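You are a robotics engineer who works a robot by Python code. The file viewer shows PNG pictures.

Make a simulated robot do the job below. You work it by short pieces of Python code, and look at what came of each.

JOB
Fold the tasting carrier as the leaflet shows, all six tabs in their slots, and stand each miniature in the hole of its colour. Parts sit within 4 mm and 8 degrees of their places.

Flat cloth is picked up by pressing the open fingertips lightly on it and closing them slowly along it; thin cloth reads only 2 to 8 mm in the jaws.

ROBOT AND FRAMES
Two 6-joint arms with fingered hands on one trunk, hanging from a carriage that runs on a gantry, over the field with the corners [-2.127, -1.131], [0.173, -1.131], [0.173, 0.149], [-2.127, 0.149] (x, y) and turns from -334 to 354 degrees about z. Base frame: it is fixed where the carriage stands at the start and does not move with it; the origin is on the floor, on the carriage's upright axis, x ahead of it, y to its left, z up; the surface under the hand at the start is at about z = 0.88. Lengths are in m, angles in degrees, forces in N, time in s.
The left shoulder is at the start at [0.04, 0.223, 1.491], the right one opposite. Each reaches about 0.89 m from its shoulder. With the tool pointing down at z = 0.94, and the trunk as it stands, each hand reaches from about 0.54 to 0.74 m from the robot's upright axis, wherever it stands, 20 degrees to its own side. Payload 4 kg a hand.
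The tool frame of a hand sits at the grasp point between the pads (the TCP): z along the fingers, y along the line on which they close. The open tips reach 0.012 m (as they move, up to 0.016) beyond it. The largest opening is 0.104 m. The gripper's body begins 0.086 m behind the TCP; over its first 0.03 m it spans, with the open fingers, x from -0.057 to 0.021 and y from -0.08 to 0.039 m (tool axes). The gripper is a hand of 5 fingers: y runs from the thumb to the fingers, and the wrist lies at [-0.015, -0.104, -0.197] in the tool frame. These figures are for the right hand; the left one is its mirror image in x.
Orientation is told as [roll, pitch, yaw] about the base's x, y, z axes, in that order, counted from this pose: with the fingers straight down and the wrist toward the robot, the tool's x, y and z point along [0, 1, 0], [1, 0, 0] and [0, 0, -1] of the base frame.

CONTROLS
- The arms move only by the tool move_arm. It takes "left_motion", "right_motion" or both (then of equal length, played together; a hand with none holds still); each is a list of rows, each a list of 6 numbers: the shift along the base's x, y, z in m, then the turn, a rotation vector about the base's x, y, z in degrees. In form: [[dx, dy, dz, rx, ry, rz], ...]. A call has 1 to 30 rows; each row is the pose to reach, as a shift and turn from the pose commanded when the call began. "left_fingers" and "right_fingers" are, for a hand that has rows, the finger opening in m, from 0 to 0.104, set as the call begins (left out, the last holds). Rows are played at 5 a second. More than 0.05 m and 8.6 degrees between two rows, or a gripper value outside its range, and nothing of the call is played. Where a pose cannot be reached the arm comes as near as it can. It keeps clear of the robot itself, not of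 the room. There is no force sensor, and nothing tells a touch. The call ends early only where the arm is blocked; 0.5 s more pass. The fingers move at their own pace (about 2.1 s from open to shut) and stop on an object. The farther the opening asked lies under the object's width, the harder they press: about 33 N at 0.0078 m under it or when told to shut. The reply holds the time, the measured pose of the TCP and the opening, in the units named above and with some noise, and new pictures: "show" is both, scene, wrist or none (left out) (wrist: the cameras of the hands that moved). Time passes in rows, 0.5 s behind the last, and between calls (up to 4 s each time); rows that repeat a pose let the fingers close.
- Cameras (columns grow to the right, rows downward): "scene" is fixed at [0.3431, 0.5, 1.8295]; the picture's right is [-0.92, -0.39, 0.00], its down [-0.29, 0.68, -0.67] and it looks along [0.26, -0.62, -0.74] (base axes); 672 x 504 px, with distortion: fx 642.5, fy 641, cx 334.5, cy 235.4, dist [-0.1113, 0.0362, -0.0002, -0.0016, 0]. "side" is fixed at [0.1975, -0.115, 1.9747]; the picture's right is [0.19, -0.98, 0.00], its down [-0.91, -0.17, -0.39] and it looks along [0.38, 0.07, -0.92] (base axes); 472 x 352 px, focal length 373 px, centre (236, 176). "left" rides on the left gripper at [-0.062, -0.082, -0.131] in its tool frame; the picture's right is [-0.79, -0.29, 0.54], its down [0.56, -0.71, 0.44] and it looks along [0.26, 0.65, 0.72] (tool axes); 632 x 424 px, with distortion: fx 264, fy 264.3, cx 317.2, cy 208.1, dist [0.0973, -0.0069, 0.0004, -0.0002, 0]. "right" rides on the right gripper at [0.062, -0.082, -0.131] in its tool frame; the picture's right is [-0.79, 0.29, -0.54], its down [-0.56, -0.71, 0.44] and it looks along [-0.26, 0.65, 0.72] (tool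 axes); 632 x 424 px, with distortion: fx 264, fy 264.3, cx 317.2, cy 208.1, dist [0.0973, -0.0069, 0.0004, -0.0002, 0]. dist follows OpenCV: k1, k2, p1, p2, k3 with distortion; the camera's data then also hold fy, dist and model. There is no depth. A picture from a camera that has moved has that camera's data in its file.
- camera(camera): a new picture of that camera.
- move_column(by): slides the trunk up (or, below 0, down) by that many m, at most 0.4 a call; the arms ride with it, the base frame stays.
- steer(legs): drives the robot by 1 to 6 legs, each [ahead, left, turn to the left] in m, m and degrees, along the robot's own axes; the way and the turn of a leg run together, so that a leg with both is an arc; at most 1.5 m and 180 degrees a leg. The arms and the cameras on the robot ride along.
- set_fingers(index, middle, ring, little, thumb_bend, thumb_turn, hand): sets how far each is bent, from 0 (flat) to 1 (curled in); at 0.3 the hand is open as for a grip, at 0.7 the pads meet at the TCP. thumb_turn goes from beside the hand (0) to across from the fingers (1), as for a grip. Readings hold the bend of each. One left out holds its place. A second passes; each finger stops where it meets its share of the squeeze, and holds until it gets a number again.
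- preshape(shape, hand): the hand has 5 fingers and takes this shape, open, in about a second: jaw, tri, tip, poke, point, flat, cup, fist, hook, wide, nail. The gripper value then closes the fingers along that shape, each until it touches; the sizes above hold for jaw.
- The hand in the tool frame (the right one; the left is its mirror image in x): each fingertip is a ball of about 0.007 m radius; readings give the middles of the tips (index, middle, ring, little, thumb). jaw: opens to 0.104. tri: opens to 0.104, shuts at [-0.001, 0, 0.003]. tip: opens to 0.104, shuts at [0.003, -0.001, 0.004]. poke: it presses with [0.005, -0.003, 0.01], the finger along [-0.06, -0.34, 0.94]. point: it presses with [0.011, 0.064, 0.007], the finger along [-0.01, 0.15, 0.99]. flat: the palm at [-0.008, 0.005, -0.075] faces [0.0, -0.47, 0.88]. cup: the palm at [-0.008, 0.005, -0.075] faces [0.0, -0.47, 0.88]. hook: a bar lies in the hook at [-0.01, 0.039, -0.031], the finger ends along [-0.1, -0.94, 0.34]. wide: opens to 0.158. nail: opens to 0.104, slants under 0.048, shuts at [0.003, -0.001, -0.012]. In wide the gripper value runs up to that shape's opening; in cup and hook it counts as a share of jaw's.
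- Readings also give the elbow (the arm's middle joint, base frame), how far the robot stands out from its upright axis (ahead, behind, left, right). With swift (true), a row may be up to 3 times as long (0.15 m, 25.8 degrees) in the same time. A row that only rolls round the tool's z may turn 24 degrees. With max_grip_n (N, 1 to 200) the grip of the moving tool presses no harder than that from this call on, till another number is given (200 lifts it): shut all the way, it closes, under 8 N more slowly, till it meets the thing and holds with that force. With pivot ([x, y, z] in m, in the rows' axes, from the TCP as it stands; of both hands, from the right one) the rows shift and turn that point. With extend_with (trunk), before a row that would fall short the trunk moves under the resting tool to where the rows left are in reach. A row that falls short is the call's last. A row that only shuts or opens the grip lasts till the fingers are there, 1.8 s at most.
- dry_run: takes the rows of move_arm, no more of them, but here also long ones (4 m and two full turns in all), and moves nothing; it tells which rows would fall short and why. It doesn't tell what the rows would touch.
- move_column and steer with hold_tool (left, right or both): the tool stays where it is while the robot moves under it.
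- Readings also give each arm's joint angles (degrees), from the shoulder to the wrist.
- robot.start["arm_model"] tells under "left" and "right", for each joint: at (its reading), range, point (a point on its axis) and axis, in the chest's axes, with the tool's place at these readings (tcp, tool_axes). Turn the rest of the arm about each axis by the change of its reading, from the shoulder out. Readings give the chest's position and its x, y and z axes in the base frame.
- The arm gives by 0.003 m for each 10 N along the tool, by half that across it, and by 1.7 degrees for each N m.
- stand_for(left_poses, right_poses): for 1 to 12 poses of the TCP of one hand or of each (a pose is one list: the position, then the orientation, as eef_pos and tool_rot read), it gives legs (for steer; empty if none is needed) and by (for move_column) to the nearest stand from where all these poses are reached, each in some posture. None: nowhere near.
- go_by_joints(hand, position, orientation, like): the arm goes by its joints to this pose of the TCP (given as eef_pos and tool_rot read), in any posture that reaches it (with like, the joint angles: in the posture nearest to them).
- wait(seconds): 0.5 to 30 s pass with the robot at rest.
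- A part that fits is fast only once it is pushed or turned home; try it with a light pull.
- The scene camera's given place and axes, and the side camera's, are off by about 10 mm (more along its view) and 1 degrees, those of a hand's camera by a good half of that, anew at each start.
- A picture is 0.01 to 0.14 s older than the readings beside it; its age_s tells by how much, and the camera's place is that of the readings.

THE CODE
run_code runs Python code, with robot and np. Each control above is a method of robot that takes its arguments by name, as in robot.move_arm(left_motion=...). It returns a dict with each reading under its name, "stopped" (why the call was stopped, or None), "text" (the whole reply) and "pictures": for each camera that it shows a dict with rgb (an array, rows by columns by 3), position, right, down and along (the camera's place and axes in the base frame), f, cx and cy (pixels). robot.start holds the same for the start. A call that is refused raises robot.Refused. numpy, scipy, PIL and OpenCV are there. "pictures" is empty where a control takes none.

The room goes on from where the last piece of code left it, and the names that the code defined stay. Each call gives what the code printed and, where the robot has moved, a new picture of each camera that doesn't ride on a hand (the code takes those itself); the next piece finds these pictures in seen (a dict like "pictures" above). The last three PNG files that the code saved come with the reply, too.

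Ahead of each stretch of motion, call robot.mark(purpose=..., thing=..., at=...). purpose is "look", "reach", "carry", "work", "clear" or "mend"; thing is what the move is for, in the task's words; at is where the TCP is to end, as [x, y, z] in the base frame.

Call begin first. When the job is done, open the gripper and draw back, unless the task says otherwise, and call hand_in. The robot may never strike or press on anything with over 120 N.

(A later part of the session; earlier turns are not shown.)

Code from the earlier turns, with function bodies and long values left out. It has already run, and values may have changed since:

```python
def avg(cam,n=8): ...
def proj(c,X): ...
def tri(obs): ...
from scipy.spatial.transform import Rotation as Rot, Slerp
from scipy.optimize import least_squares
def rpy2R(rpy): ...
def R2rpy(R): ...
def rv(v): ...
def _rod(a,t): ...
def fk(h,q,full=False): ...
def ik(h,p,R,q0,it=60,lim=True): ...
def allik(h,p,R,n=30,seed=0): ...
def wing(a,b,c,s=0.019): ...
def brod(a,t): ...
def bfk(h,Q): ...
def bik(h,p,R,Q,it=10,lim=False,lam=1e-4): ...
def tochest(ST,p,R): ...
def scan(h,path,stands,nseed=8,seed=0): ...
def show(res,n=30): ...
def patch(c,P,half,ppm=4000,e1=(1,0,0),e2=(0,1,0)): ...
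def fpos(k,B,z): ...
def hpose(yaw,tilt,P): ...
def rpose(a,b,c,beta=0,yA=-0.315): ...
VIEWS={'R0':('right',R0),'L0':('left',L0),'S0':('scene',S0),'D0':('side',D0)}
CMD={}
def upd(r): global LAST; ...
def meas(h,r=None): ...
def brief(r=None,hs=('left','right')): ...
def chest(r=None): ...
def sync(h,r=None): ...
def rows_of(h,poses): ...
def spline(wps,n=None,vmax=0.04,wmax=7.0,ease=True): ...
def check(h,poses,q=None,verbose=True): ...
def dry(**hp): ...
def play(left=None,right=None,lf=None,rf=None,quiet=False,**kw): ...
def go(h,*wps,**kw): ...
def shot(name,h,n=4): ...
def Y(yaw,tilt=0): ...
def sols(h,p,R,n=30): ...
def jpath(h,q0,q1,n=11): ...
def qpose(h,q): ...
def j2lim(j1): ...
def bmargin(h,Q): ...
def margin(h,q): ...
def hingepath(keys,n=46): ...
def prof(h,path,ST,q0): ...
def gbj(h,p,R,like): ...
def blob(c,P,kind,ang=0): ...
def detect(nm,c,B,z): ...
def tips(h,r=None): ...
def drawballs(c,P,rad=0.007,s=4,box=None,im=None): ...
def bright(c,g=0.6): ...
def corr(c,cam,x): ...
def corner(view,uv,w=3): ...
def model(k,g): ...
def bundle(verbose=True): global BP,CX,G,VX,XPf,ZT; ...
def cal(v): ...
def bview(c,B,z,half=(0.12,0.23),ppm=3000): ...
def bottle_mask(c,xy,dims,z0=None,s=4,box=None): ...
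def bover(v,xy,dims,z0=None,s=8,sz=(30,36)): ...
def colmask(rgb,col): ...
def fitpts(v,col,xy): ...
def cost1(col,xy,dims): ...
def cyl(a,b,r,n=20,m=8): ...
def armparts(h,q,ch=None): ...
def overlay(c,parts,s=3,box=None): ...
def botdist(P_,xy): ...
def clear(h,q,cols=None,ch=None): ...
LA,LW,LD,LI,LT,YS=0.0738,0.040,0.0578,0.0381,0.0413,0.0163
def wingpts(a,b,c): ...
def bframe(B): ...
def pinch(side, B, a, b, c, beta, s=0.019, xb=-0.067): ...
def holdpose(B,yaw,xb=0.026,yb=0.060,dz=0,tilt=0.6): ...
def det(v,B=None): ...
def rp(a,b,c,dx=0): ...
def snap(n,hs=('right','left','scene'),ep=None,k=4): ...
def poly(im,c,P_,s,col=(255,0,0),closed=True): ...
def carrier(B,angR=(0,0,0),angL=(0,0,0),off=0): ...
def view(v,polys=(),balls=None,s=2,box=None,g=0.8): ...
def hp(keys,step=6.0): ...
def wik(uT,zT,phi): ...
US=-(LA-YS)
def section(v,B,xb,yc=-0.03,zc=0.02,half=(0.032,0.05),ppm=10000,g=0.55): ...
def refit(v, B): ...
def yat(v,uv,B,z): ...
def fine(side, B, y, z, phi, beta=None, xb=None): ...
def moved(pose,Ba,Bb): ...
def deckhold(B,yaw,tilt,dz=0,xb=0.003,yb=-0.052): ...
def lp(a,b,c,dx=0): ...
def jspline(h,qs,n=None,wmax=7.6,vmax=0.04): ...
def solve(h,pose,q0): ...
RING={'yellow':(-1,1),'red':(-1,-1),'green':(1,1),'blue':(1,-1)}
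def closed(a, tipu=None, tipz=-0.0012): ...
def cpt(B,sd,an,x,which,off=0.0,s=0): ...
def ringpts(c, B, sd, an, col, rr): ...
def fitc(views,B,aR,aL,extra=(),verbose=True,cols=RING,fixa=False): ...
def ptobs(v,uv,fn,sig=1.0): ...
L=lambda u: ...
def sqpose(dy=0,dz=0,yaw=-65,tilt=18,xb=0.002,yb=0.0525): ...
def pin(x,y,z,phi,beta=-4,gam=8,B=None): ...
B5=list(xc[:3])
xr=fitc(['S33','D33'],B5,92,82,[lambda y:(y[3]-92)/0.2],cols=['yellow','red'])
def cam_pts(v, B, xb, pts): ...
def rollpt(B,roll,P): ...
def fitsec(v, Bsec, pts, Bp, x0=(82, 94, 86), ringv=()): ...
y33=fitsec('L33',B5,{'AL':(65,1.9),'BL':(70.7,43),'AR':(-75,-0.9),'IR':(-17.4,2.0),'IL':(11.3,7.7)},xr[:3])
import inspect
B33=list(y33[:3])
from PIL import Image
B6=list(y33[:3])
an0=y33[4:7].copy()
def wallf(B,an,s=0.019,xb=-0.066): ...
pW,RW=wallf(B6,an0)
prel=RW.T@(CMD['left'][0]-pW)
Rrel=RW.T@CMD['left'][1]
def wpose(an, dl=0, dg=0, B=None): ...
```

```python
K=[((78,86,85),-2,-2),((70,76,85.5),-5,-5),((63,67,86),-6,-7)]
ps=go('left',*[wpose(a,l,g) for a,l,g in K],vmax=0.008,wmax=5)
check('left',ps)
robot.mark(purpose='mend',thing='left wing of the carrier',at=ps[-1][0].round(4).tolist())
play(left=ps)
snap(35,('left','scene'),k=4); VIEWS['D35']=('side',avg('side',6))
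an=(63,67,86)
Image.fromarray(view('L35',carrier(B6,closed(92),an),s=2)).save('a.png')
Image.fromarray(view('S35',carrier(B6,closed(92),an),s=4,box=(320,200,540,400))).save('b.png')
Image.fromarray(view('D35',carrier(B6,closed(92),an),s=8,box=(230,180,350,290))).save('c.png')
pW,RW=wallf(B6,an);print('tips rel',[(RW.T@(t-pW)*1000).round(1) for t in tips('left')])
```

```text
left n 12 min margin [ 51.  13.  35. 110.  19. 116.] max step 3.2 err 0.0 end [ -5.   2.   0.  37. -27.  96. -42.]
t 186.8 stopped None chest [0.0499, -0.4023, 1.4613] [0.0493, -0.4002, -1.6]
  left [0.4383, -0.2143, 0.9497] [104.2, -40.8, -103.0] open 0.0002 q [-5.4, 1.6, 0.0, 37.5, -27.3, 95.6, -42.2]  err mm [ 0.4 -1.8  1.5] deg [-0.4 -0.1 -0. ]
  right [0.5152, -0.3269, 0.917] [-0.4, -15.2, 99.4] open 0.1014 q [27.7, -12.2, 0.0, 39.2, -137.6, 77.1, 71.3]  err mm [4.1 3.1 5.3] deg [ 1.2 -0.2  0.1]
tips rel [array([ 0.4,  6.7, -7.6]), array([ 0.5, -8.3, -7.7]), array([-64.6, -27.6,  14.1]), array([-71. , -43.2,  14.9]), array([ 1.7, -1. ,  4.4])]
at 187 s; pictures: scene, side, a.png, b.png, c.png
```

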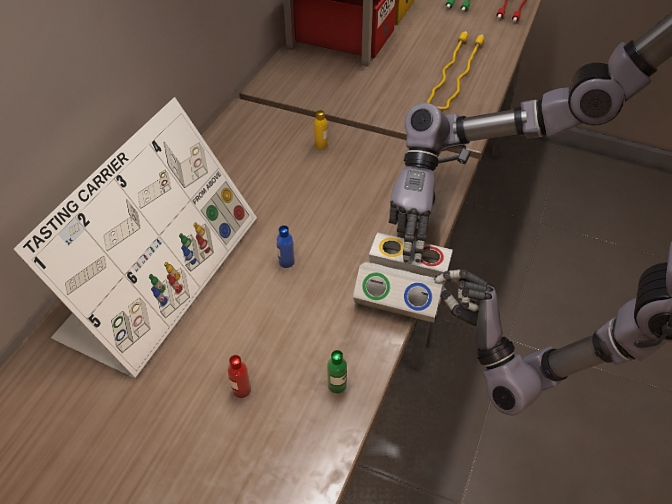

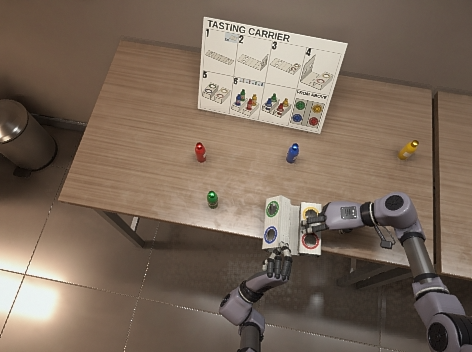

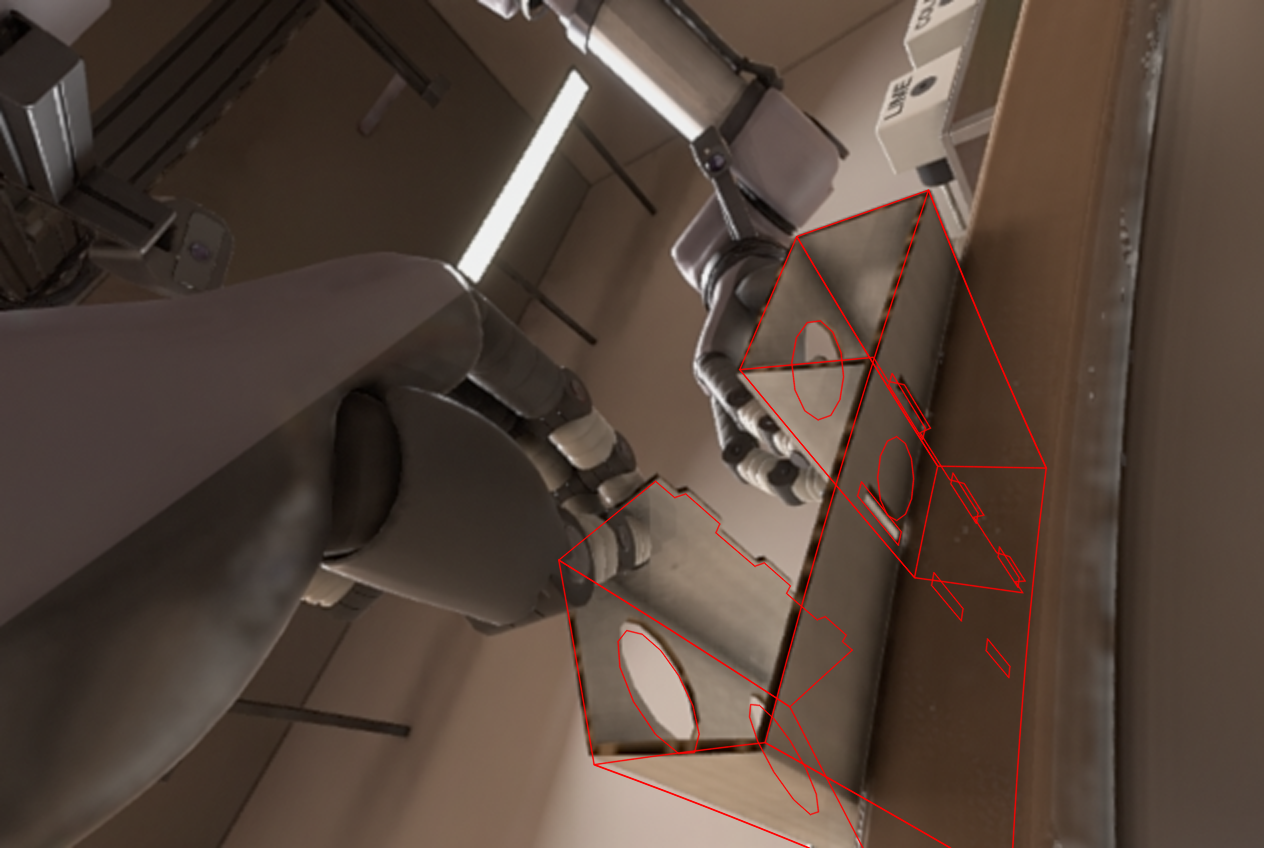

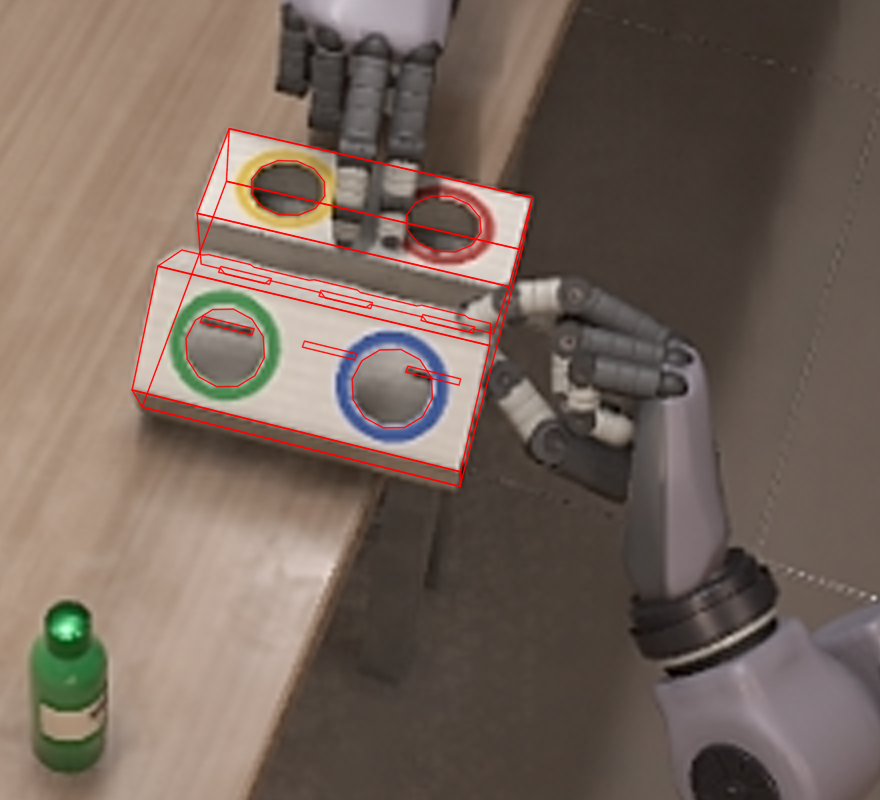

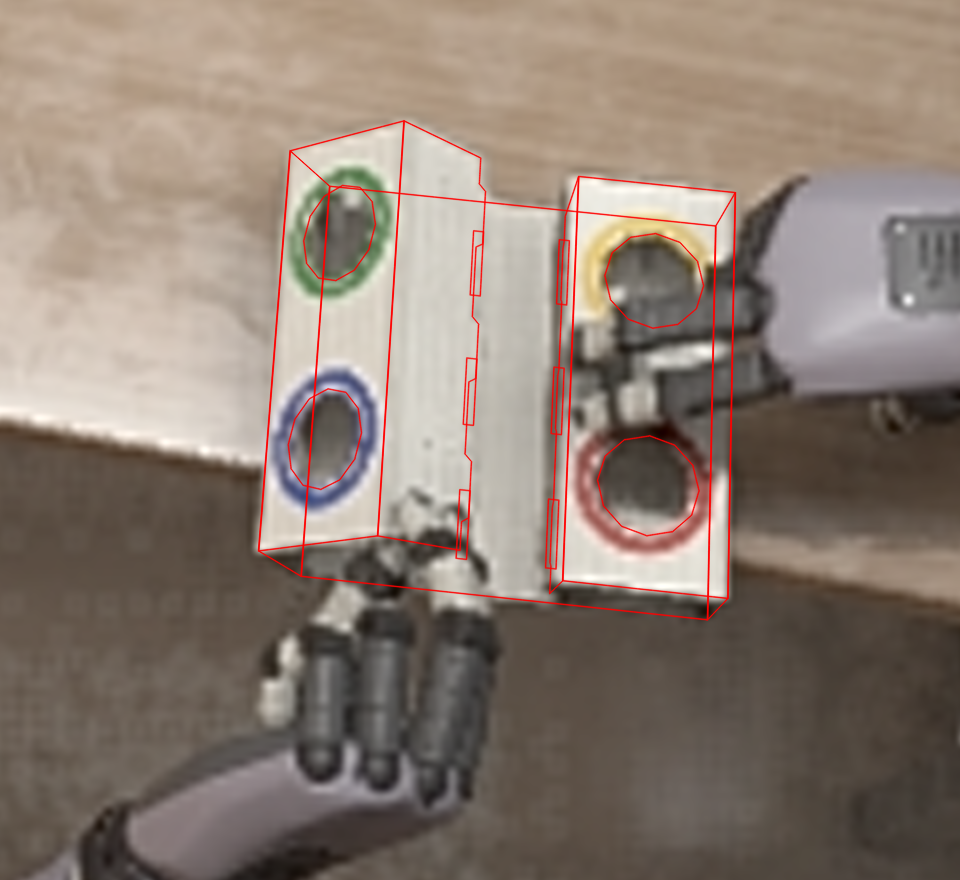

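```python
Image.fromarray(section('L35',B6,-0.075,yc=0.005,zc=0.04,half=(0.05,0.1),ppm=8000,g=0.7)).save('a.png')
Image.fromarray(view('L35',(),s=4,box=(260,80,540,424))).save('b.png')
```

```text
at 187 s; pictures: a.png, b.png
```

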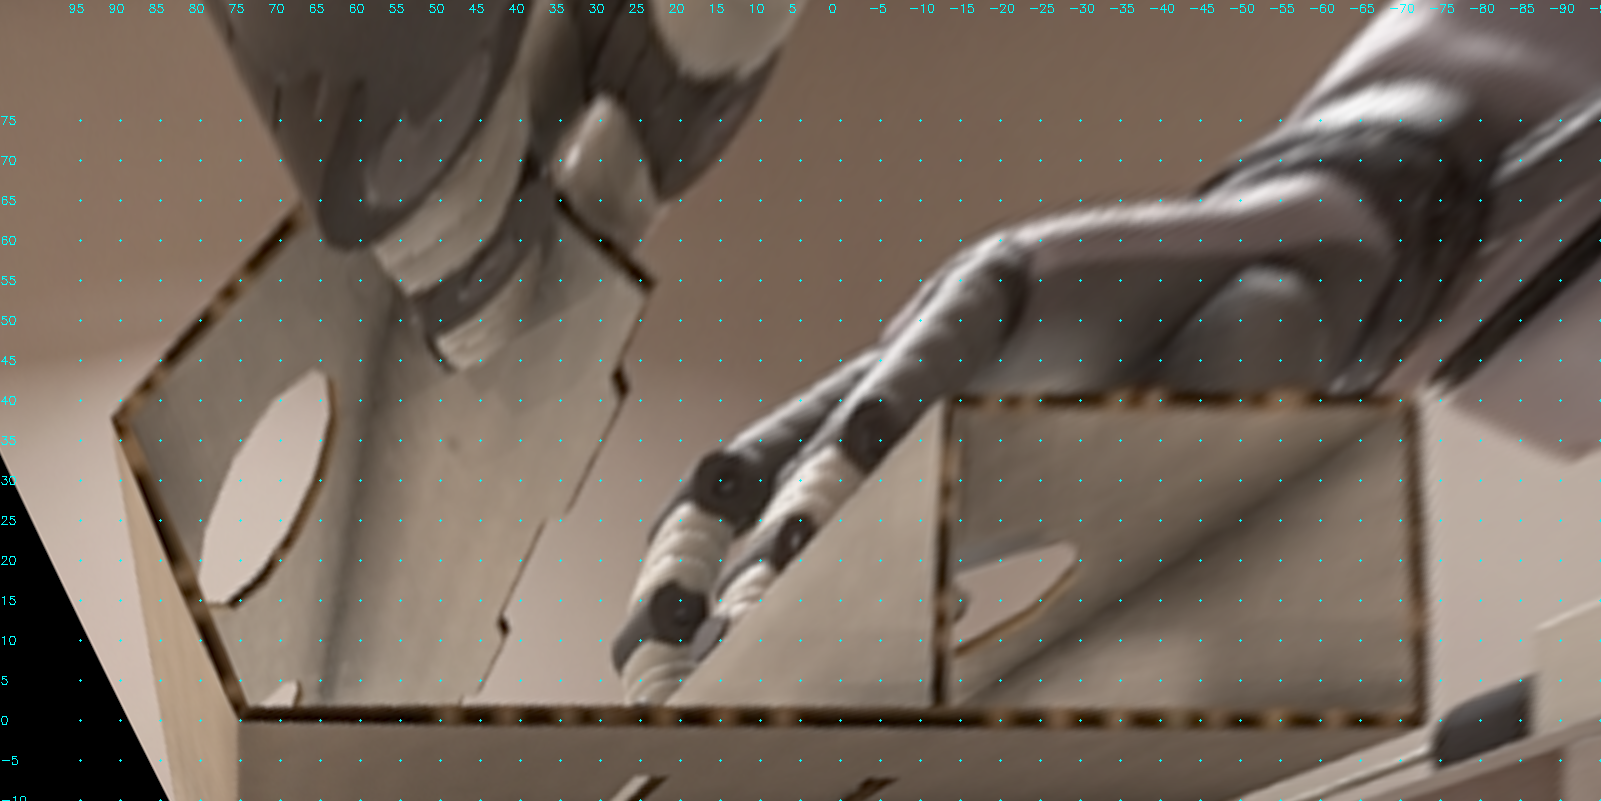

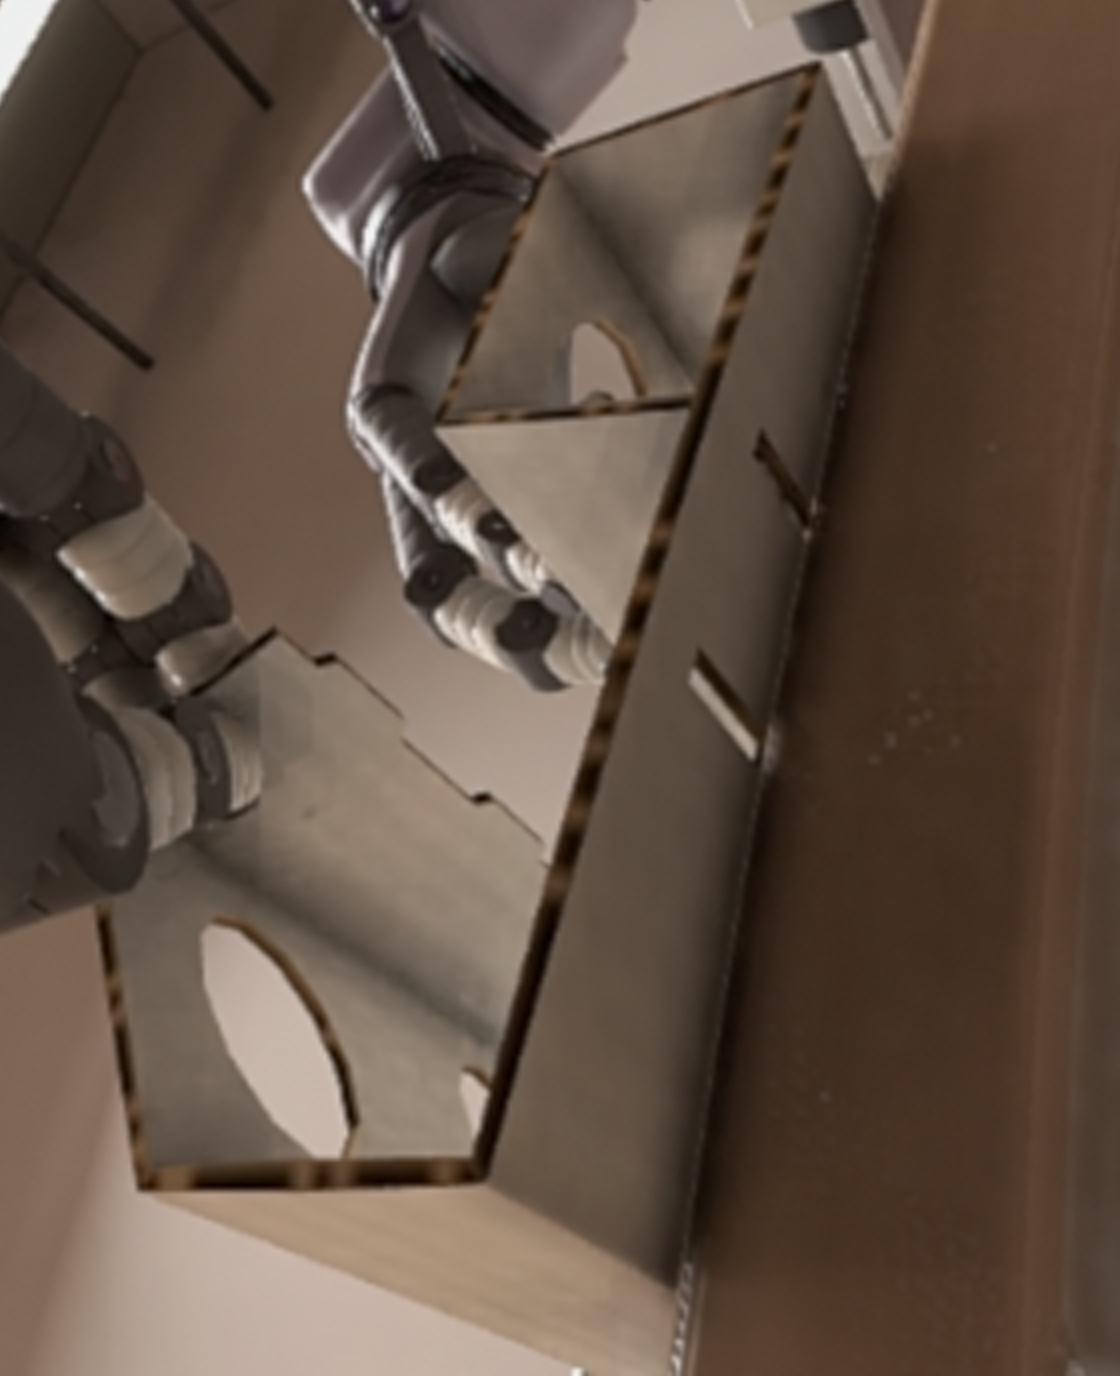

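```python
y35=fitsec('L35',B6,{'AL':(74.2,0.7),'BL':(89.6,37.5),'AR':(-73.3,0.1),'IR':(-12.8,2.0),'IL':(22.7,54.2)},np.array(B6),x0=(66,66,86))
x=fitc(['S35','D35'],B6,92,92,cols={k:RING[k] for k in RING if RING[k][0]<0},extra=[lambda y:(y[3]-92)/0.5])
B7=list(y35[:3]); pW,RW=wallf(B7,y35[4:7]); print('tips rel',[(RW.T@(t-pW)*1000).round(1) for t in tips('left')])
print('TCP rel',RW.T@(meas('left')[0]-pW)*1000, Rot.from_matrix(RW.T@CMD['left'][1]@Rrel.T).as_rotvec(degrees=True))
Image.fromarray(view('L35',carrier(B7,closed(92),y35[4:7]),s=4,box=(260,80,540,424))).save('b.png')
```

```text
{'AL': [-1.2, 0.1], 'BL': [0.1, 0.0], 'AR': [-1.9, 0.2], 'IR': [3.3, -0.4], 'IL': [-0.0, -0.0]}
B [ 0.5095 -0.2481  4.3558] roll 0.4 abc [67.  64.7 85.6] phi 217.3 tip-slot mm 1.9 tip z 55.0 cam [ 0.0001 -0.0003 -0.0005]
   S35 yellow 42 centre [ 0.5505 -0.286 ] res mm [0.1 0.2]
   S35 red 31 centre [ 0.475  -0.2923] res mm [0.3 0.3]
   D35 yellow 17 centre [ 0.5504 -0.2863] res mm [-0.  -0.1]
   D35 red 32 centre [ 0.4746 -0.2928] res mm [-0.1 -0.2]
fit [ 0.5089 -0.2461  4.7745 92.0057 92.      0.0246] R [92.  87.9 92.4] L [92.  87.9 92.4]
tips rel [array([ 0.,  4., -6.]), array([  0.1, -11.1,  -5.8]), array([-65.1, -29.6,  16.1]), array([-71.6, -45.1,  17.2]), array([ 1.4, -3.5,  6.1])]
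TCP rel [-2.3901 -2.4312  2.0173] [-7.2903 -7.1854  0.1524]
at 187 s; pictures: b.png
```

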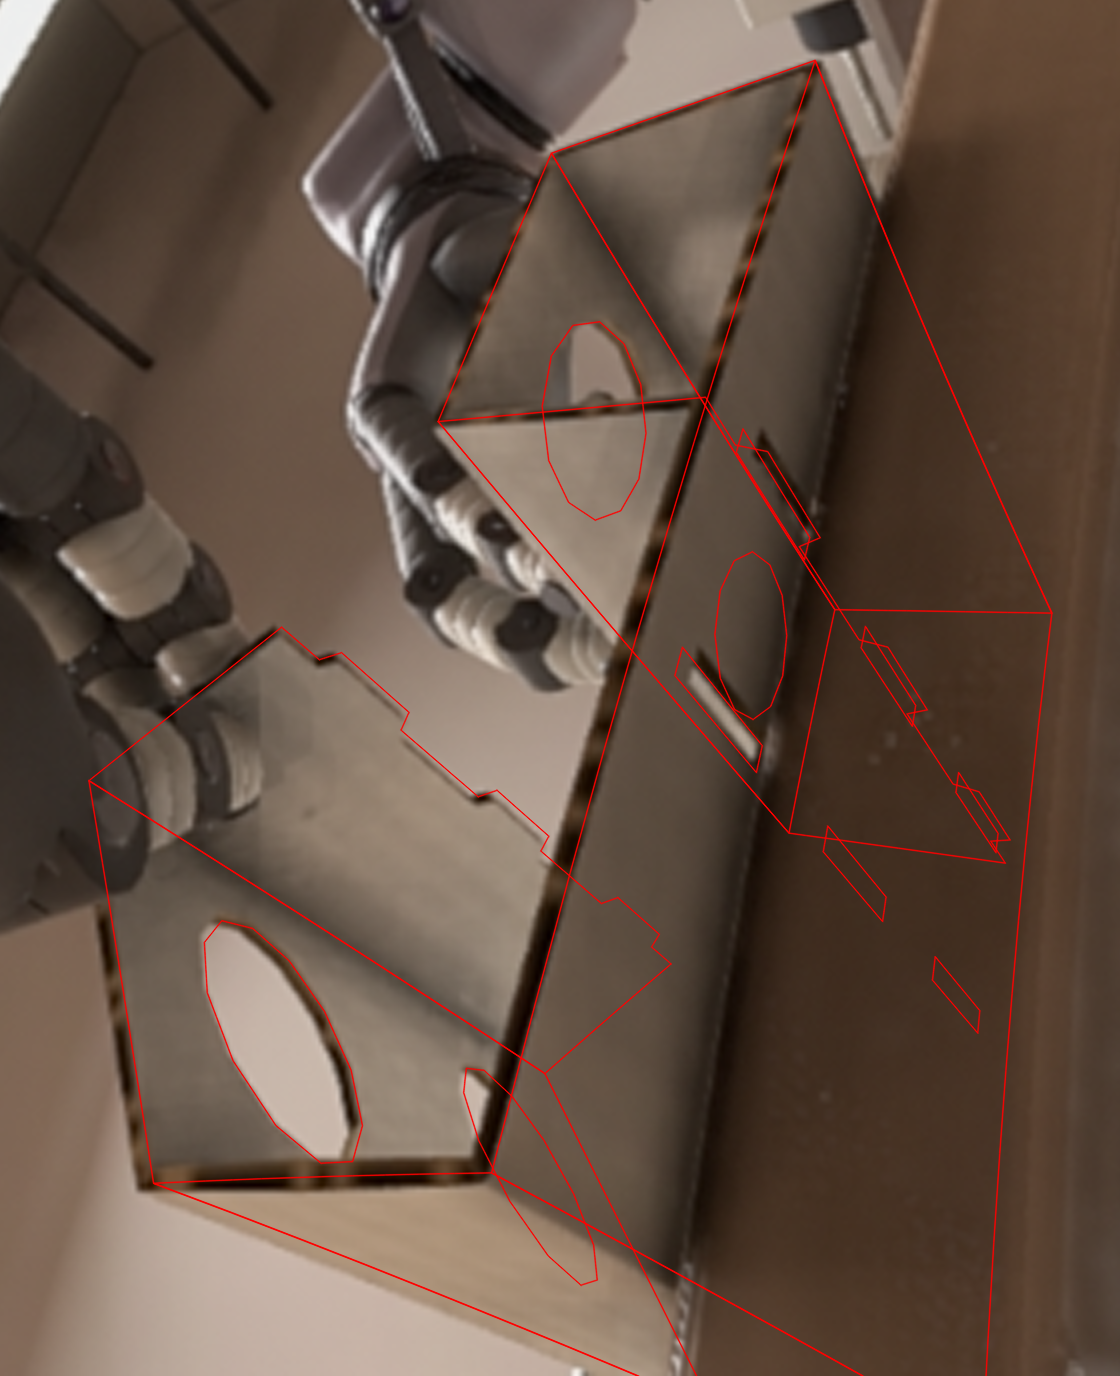

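```python
B6=[y35[0],y35[1],4.55]; prel=np.array([-0.0021,-0.0018,0.0026])
K=[((70,66,87),-2,-6),((76,68,92),2,-5),((83,72,98),2,-3),((87,76,99),0,-2)]
ps=go('left',*[wpose(a,l,g) for a,l,g in K],vmax=0.008,wmax=5)
check('left',ps)
Bq,Cp,d=wingpts(87,76,99); print('tip',(Cp+LT*d-US)*1000)
robot.mark(purpose='mend',thing='left wing of the carrier',at=ps[-1][0].round(4).tolist())
play(left=ps)
snap(36,('left','scene'),k=4); VIEWS['D36']=('side',avg('side',6))
an=(87,76,99)
Image.fromarray(section('L36',B6,-0.075,yc=0.005,zc=0.025,half=(0.04,0.1),ppm=8000,g=0.7)).save('a.png')
Image.fromarray(view('L36',carrier(B6,closed(92),an),s=4,box=(240,120,520,424))).save('b.png')
Image.fromarray(view('S36',carrier(B6,closed(92),an),s=4,box=(320,200,540,400))).save('c.png')
pW,RW=wallf(B6,an);print('tips rel',[(RW.T@(t-pW)*1000).round(1) for t in tips('left')])
```

```text
left n 13 min margin [ 47.  13.  37. 106.  21. 119.] max step 3.5 err 0.0 end [-19.   9.   0.  68. -58.  59. -53.]
tip (-1.4288257145964045+15.946194684130298j)
t 189.9 stopped None chest [0.05, -0.4021, 1.4613] [0.0494, -0.4002, -1.6]
  left [0.4395, -0.2334, 0.9219] [91.1, 9.7, -103.5] open 0.0002 q [-18.7, 8.4, 0.0, 68.1, -57.2, 58.7, -53.3]  err mm [-0.3 -0.6  1.1] deg [-0.5 -0.3  0.2]
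  right [0.5158, -0.3275, 0.9174] [-0.4, -15.3, 99.4] open 0.1008 q [27.6, -12.1, 0.0, 39.3, -137.4, 77.1, 71.3]  err mm [4.7 2.5 5.7] deg [ 1.3 -0.2  0.1]
tips rel [array([-0.8,  4.5, -5.6]), array([ -2.4, -11.9,  -5.8]), array([-64.2, -31.5,  17.8]), array([-70.7, -47.1,  17.5]), array([ 1.5, -4.4,  5.4])]
at 190 s; pictures: scene, side, a.png, b.png, c.png
```

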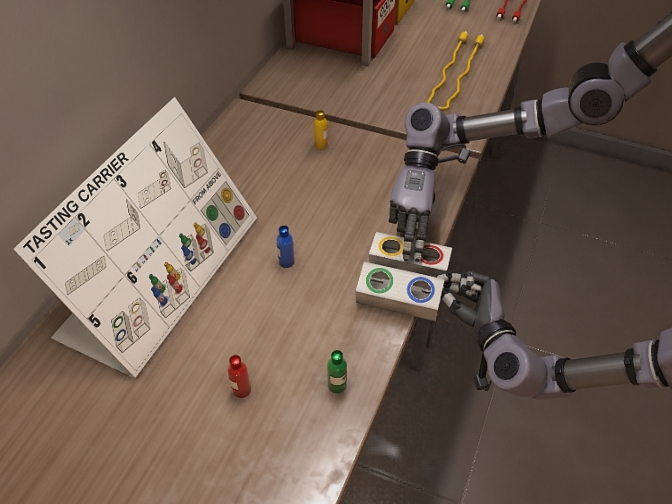

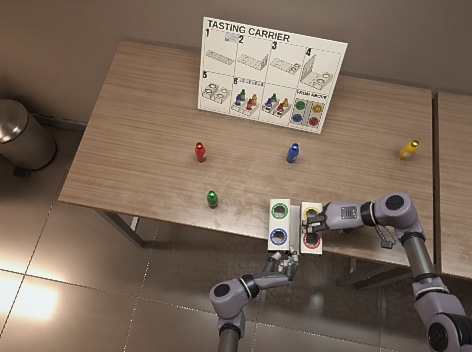

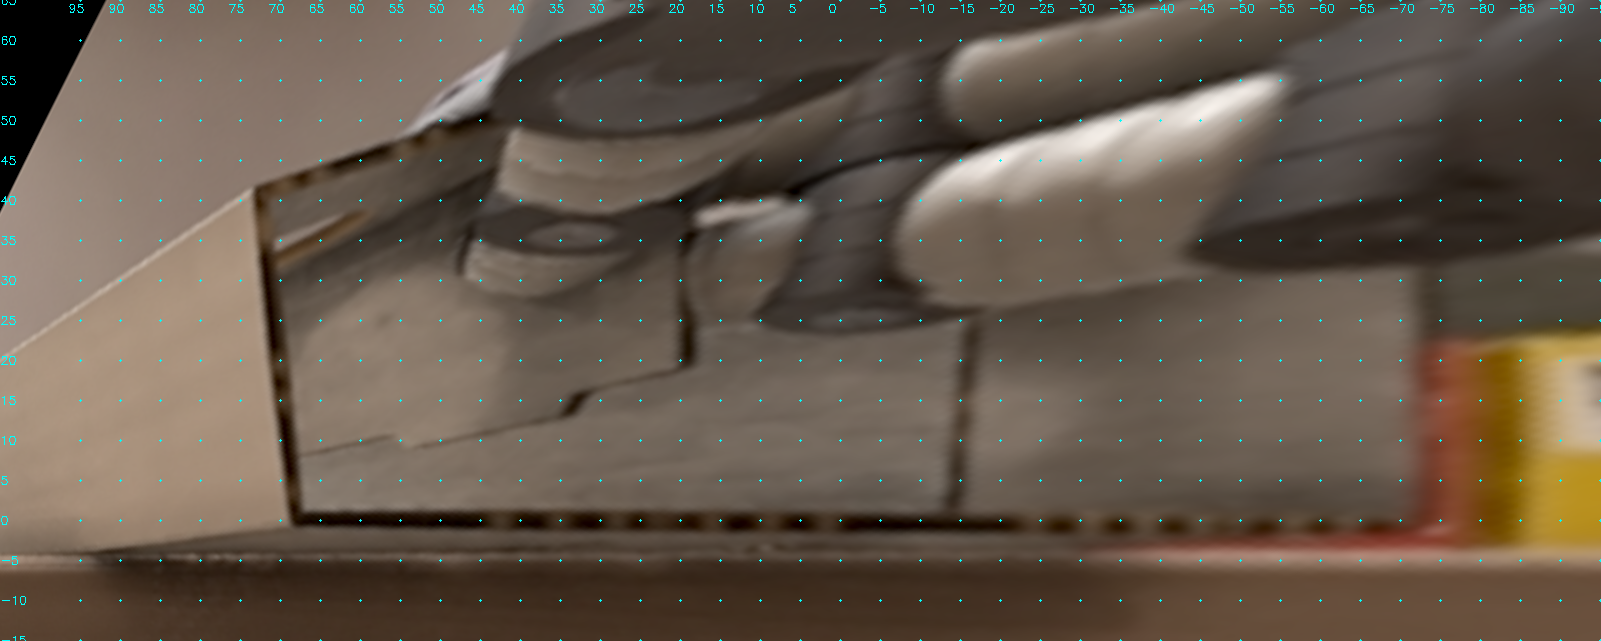

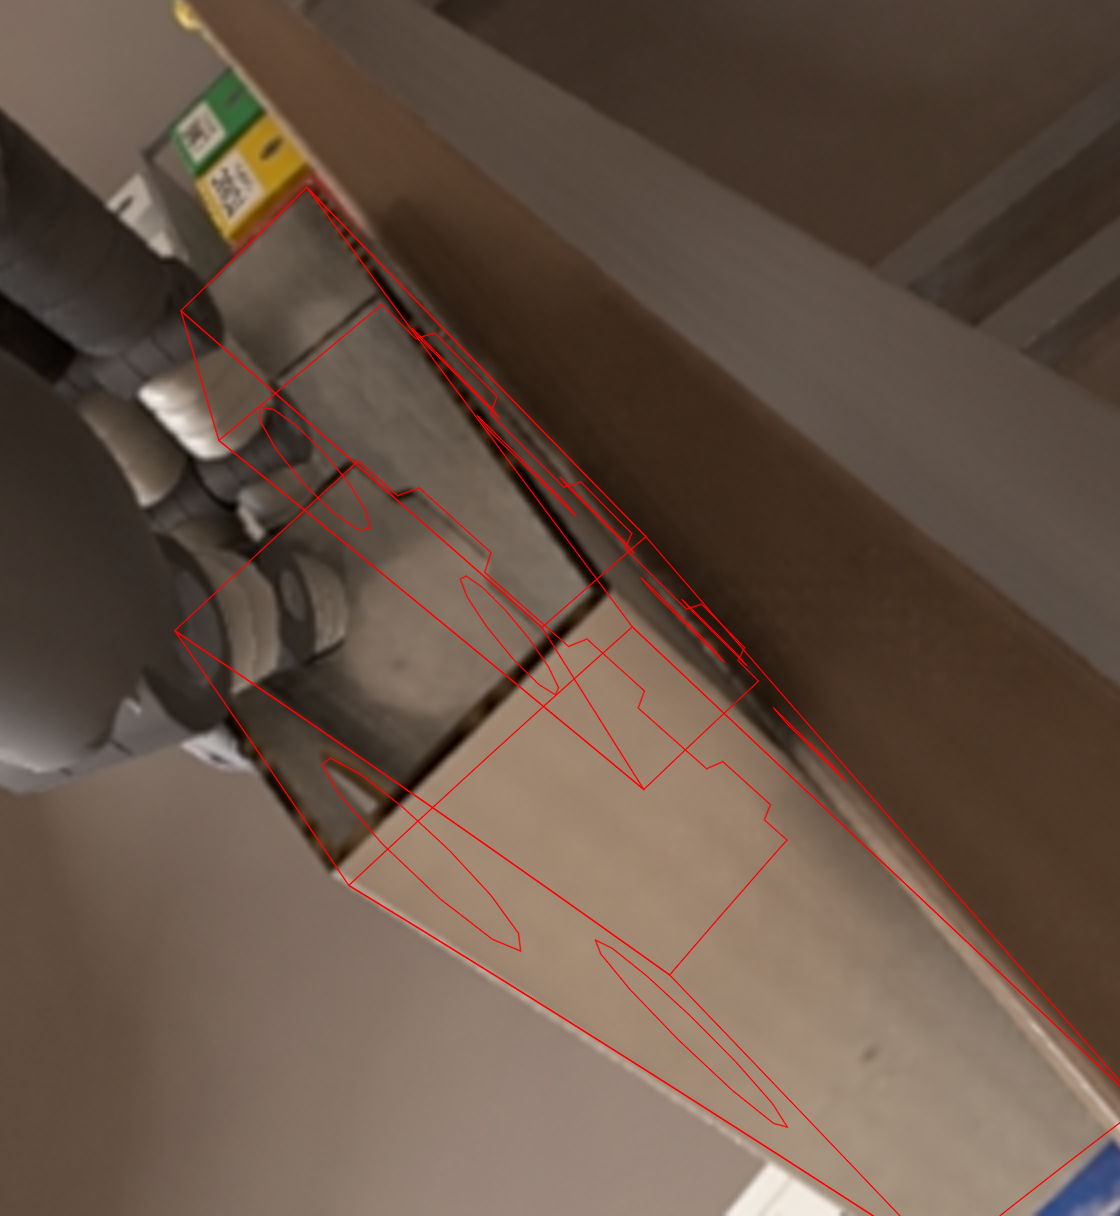

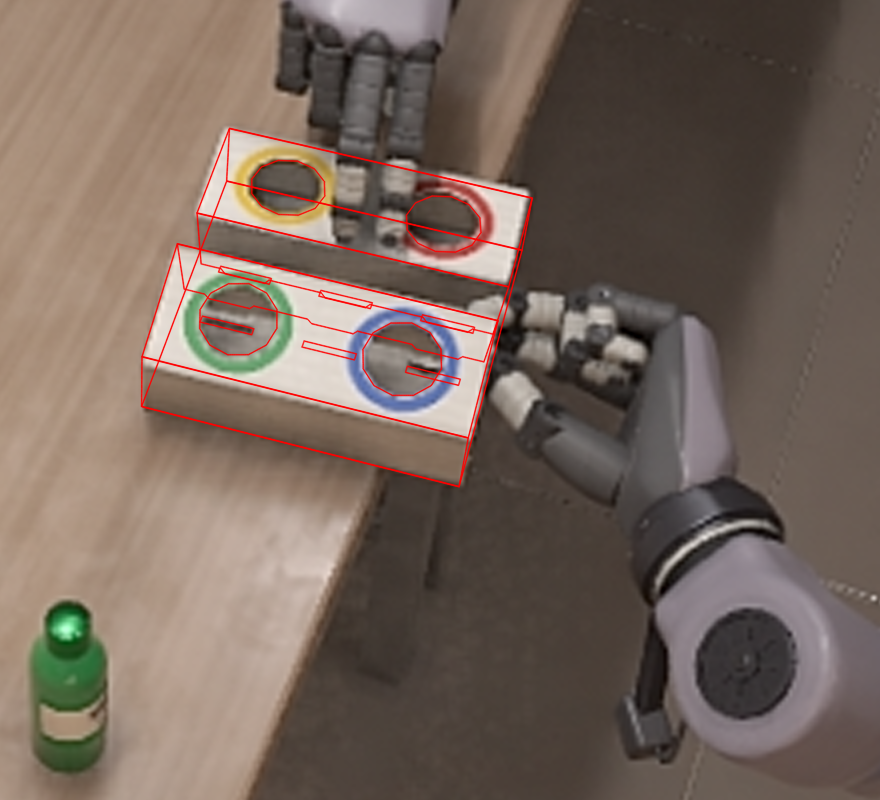

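```python
RR={k:RING[k] for k in RING if RING[k][0]<0}
x35=fitc(['S35','D35'],B6,92,92,cols=RR,extra=[lambda y:(y[3]-92)/0.5],verbose=False)
x36=fitc(['S36','D36'],B6,92,92,cols=RR,extra=[lambda y:(y[3]-92)/0.5])
print(x35,x36)
Bp_=np.array(B6)+x36[:3]-x35[:3]
y36=fitsec('L36',B6,{'AL':(68.2,0.2),'BL':(72.6,40.7),'AR':(-72.7,-0.7),'IR':(-13.9,1.6),'IL':(18.9,19.3)},Bp_,x0=(84,78,99))
B7=list(y36[:3]); pW,RW=wallf(B7,y36[4:7]); print('tips rel',[(RW.T@(t-pW)*1000).round(1) for t in tips('left')])
print('TCP rel',RW.T@(meas('left')[0]-pW)*1000, Rot.from_matrix(RW.T@CMD['left'][1]@Rrel.T).as_rotvec(degrees=True))
Image.fromarray(view('L36',carrier(B7,closed(92),y36[4:7]),s=4,box=(240,120,520,424))).save('b.png')
Image.fromarray(view('S36',carrier(B7,closed(92),y36[4:7]),s=6,box=(340,220,480,330))).save('c.png')
Image.fromarray(section('L36',B7,-0.075,yc=0.005,zc=0.025,half=(0.04,0.1),ppm=8000,g=0.7)).save('a.png')
```

```text
S36 yellow 42 centre [ 0.5517 -0.2878] res mm [-0. -0.]
   S36 red 29 centre [ 0.4765 -0.2957] res mm [0.2 0.2]
   D36 red 31 centre [ 0.4758 -0.2961] res mm [-0.5 -0.2]
fit [ 0.5094 -0.2486  6.1412 92.0025 92.      0.0247] R [92.  87.9 92.4] L [92.  87.9 92.4]
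[ 0.5089 -0.2461  4.7745 92.0057 92.      0.0246] [ 0.5094 -0.2486  6.1412 92.0025 92.      0.0247]
{'AL': [-0.1, 0.0], 'BL': [-0.0, 0.0], 'AR': [-0.5, 0.2], 'IR': [0.6, -0.1], 'IL': [0.0, -0.0]}
B [ 0.5099 -0.2506  5.9033] roll 0.1 abc [ 83.5  77.9 101.8] phi 263.2 tip-slot mm 2.3 tip z 17.1 cam [-0.0001  0.0001  0.0001]
tips rel [array([-0.6,  5.6, -4.7]), array([ -2.2, -10.9,  -4.5]), array([-63.4, -30.2,  20.9]), array([-69.8, -45.8,  21.1]), array([ 1.9, -3.2,  6.4])]
TCP rel [-2.2579 -1.628   2.8839] [-1.1951 -0.6579  0.1952]
at 190 s; pictures: b.png, c.png, a.png
```

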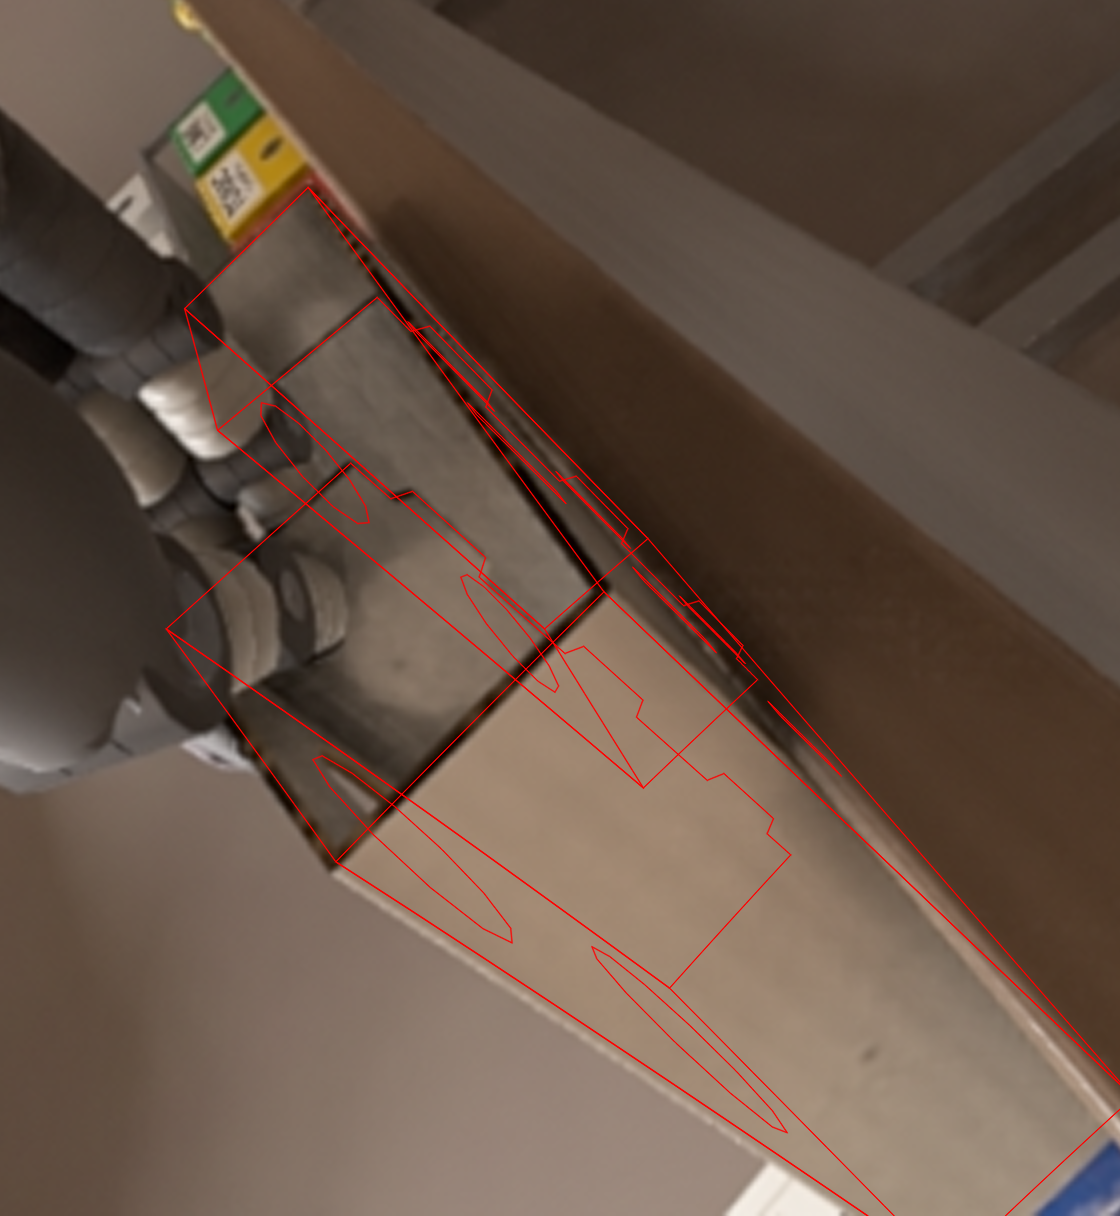

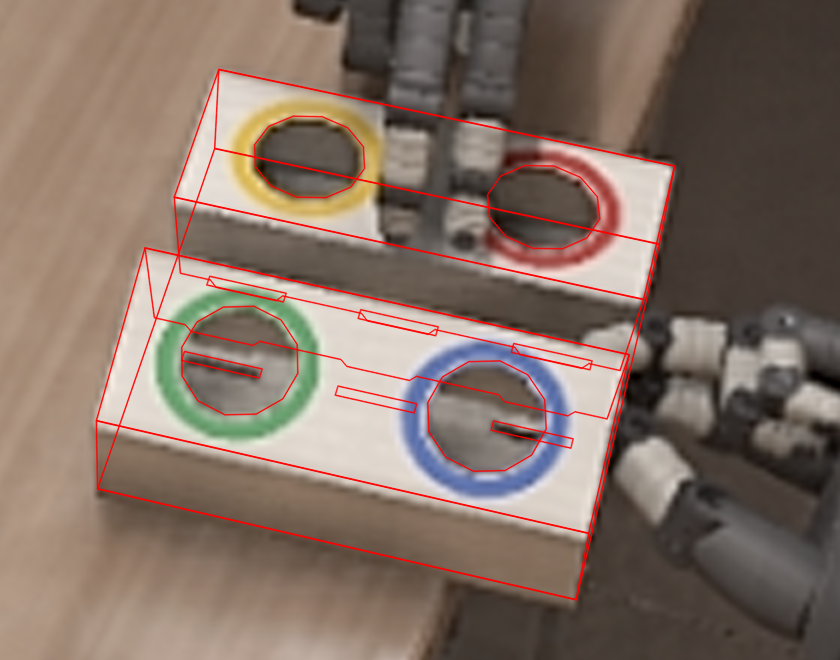

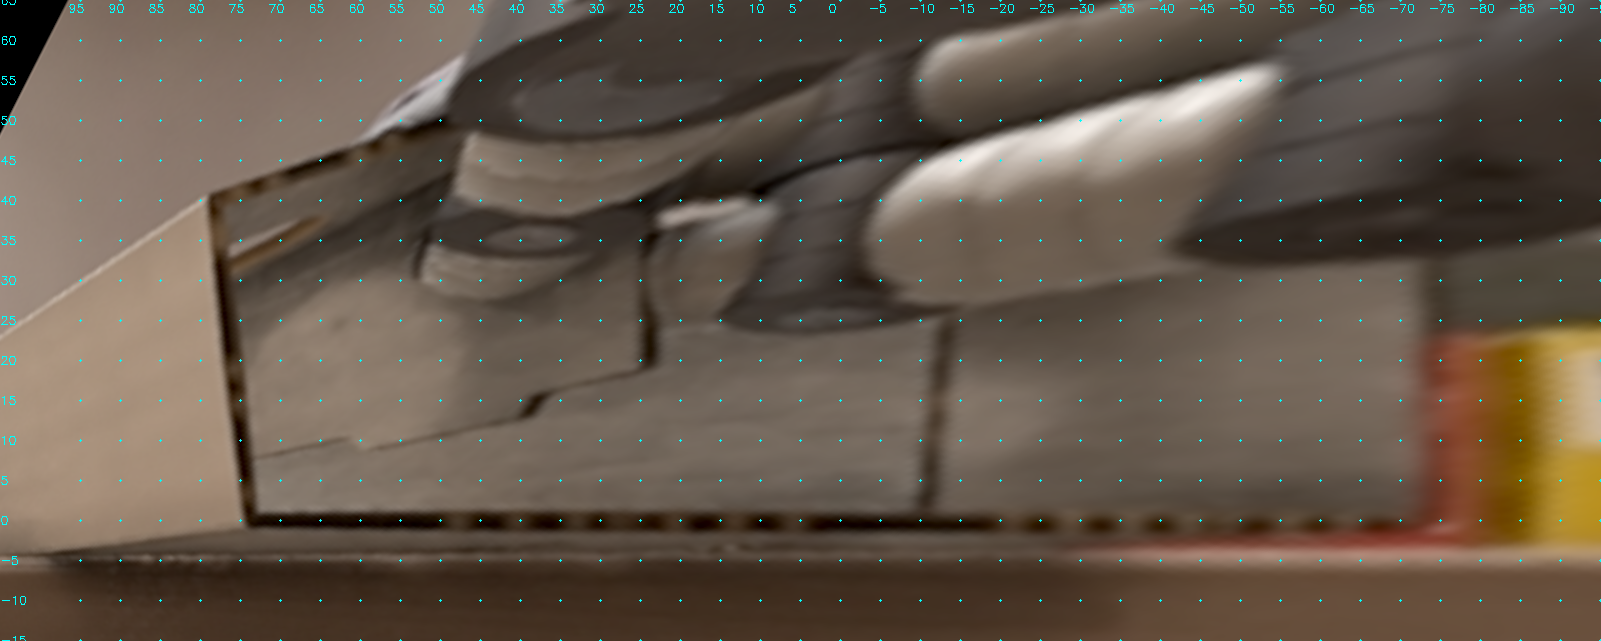

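```python
B6=list(y36[:3]); prel=np.array([-0.0022,-0.0016,0.0028])
an=(92.5,79,100.5); Bq,Cp,d=wingpts(*an); print('tip',(Cp+LT*d-US)*1000)
ps=go('left',wpose((88,78.3,101.3),-2,-1),wpose(an,-3,-1),vmax=0.005,wmax=3)
check('left',ps)
robot.mark(purpose='work',thing='left wing of the carrier',at=ps[-1][0].round(4).tolist())
play(left=ps)
snap(37,('left','scene'),k=4); VIEWS['D37']=('side',avg('side',6))
x37=fitc(['S37','D37'],B6,92,92,cols=RR,extra=[lambda y:(y[3]-92)/0.5])
Bp_=np.array(B6)+x37[:3]-x36[:3]; print(Bp_)
Image.fromarray(section('L37',Bp_,-0.075,yc=0.005,zc=0.025,half=(0.04,0.1),ppm=8000,g=0.7)).save('a.png')
Image.fromarray(view('L37',carrier(Bp_,closed(92),an),s=4,box=(240,120,520,424))).save('b.png')
Image.fromarray(view('S37',carrier(Bp_,closed(92),an),s=6,box=(340,220,480,330))).save('c.png')
```

```text
tip (0.031456816881048066+7.2304716706771615j)
left n 5 min margin [ 46.  19.  67. 100.  57. 119.] max step 1.7 err 0.0 end [-20.   8.   0.  71. -64.  53. -53.]
t 191.2 stopped None chest [0.0499, -0.4022, 1.4613] [0.0494, -0.4002, -1.6]
  left [0.4412, -0.2399, 0.9119] [88.8, 16.5, -103.7] open 0.0002 q [-19.7, 7.7, 0.0, 70.8, -62.9, 52.9, -53.5]  err mm [ 1.1 -0.6 -0.5] deg [-0.3 -0.3  0.1]
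  right [0.5147, -0.3283, 0.917] [-0.5, -15.3, 99.3] open 0.1014 q [27.6, -12.0, 0.0, 39.3, -137.3, 77.2, 71.3]  err mm [3.6 1.7 5.3] deg [ 1.4 -0.3 -0. ]
   S37 yellow 43 centre [ 0.5518 -0.2877] res mm [-0. -0.]
   S37 red 30 centre [ 0.4764 -0.2957] res mm [0.1 0.2]
   D37 red 32 centre [ 0.476  -0.2961] res mm [-0.3 -0.2]
fit [ 0.5093 -0.2486  6.2384 92.0023 92.      0.0247] R [92.  87.9 92.4] L [92.  87.9 92.4]
[ 0.5098 -0.2505  6.0005]
at 191 s; pictures: scene, side, a.png, b.png, c.png
```

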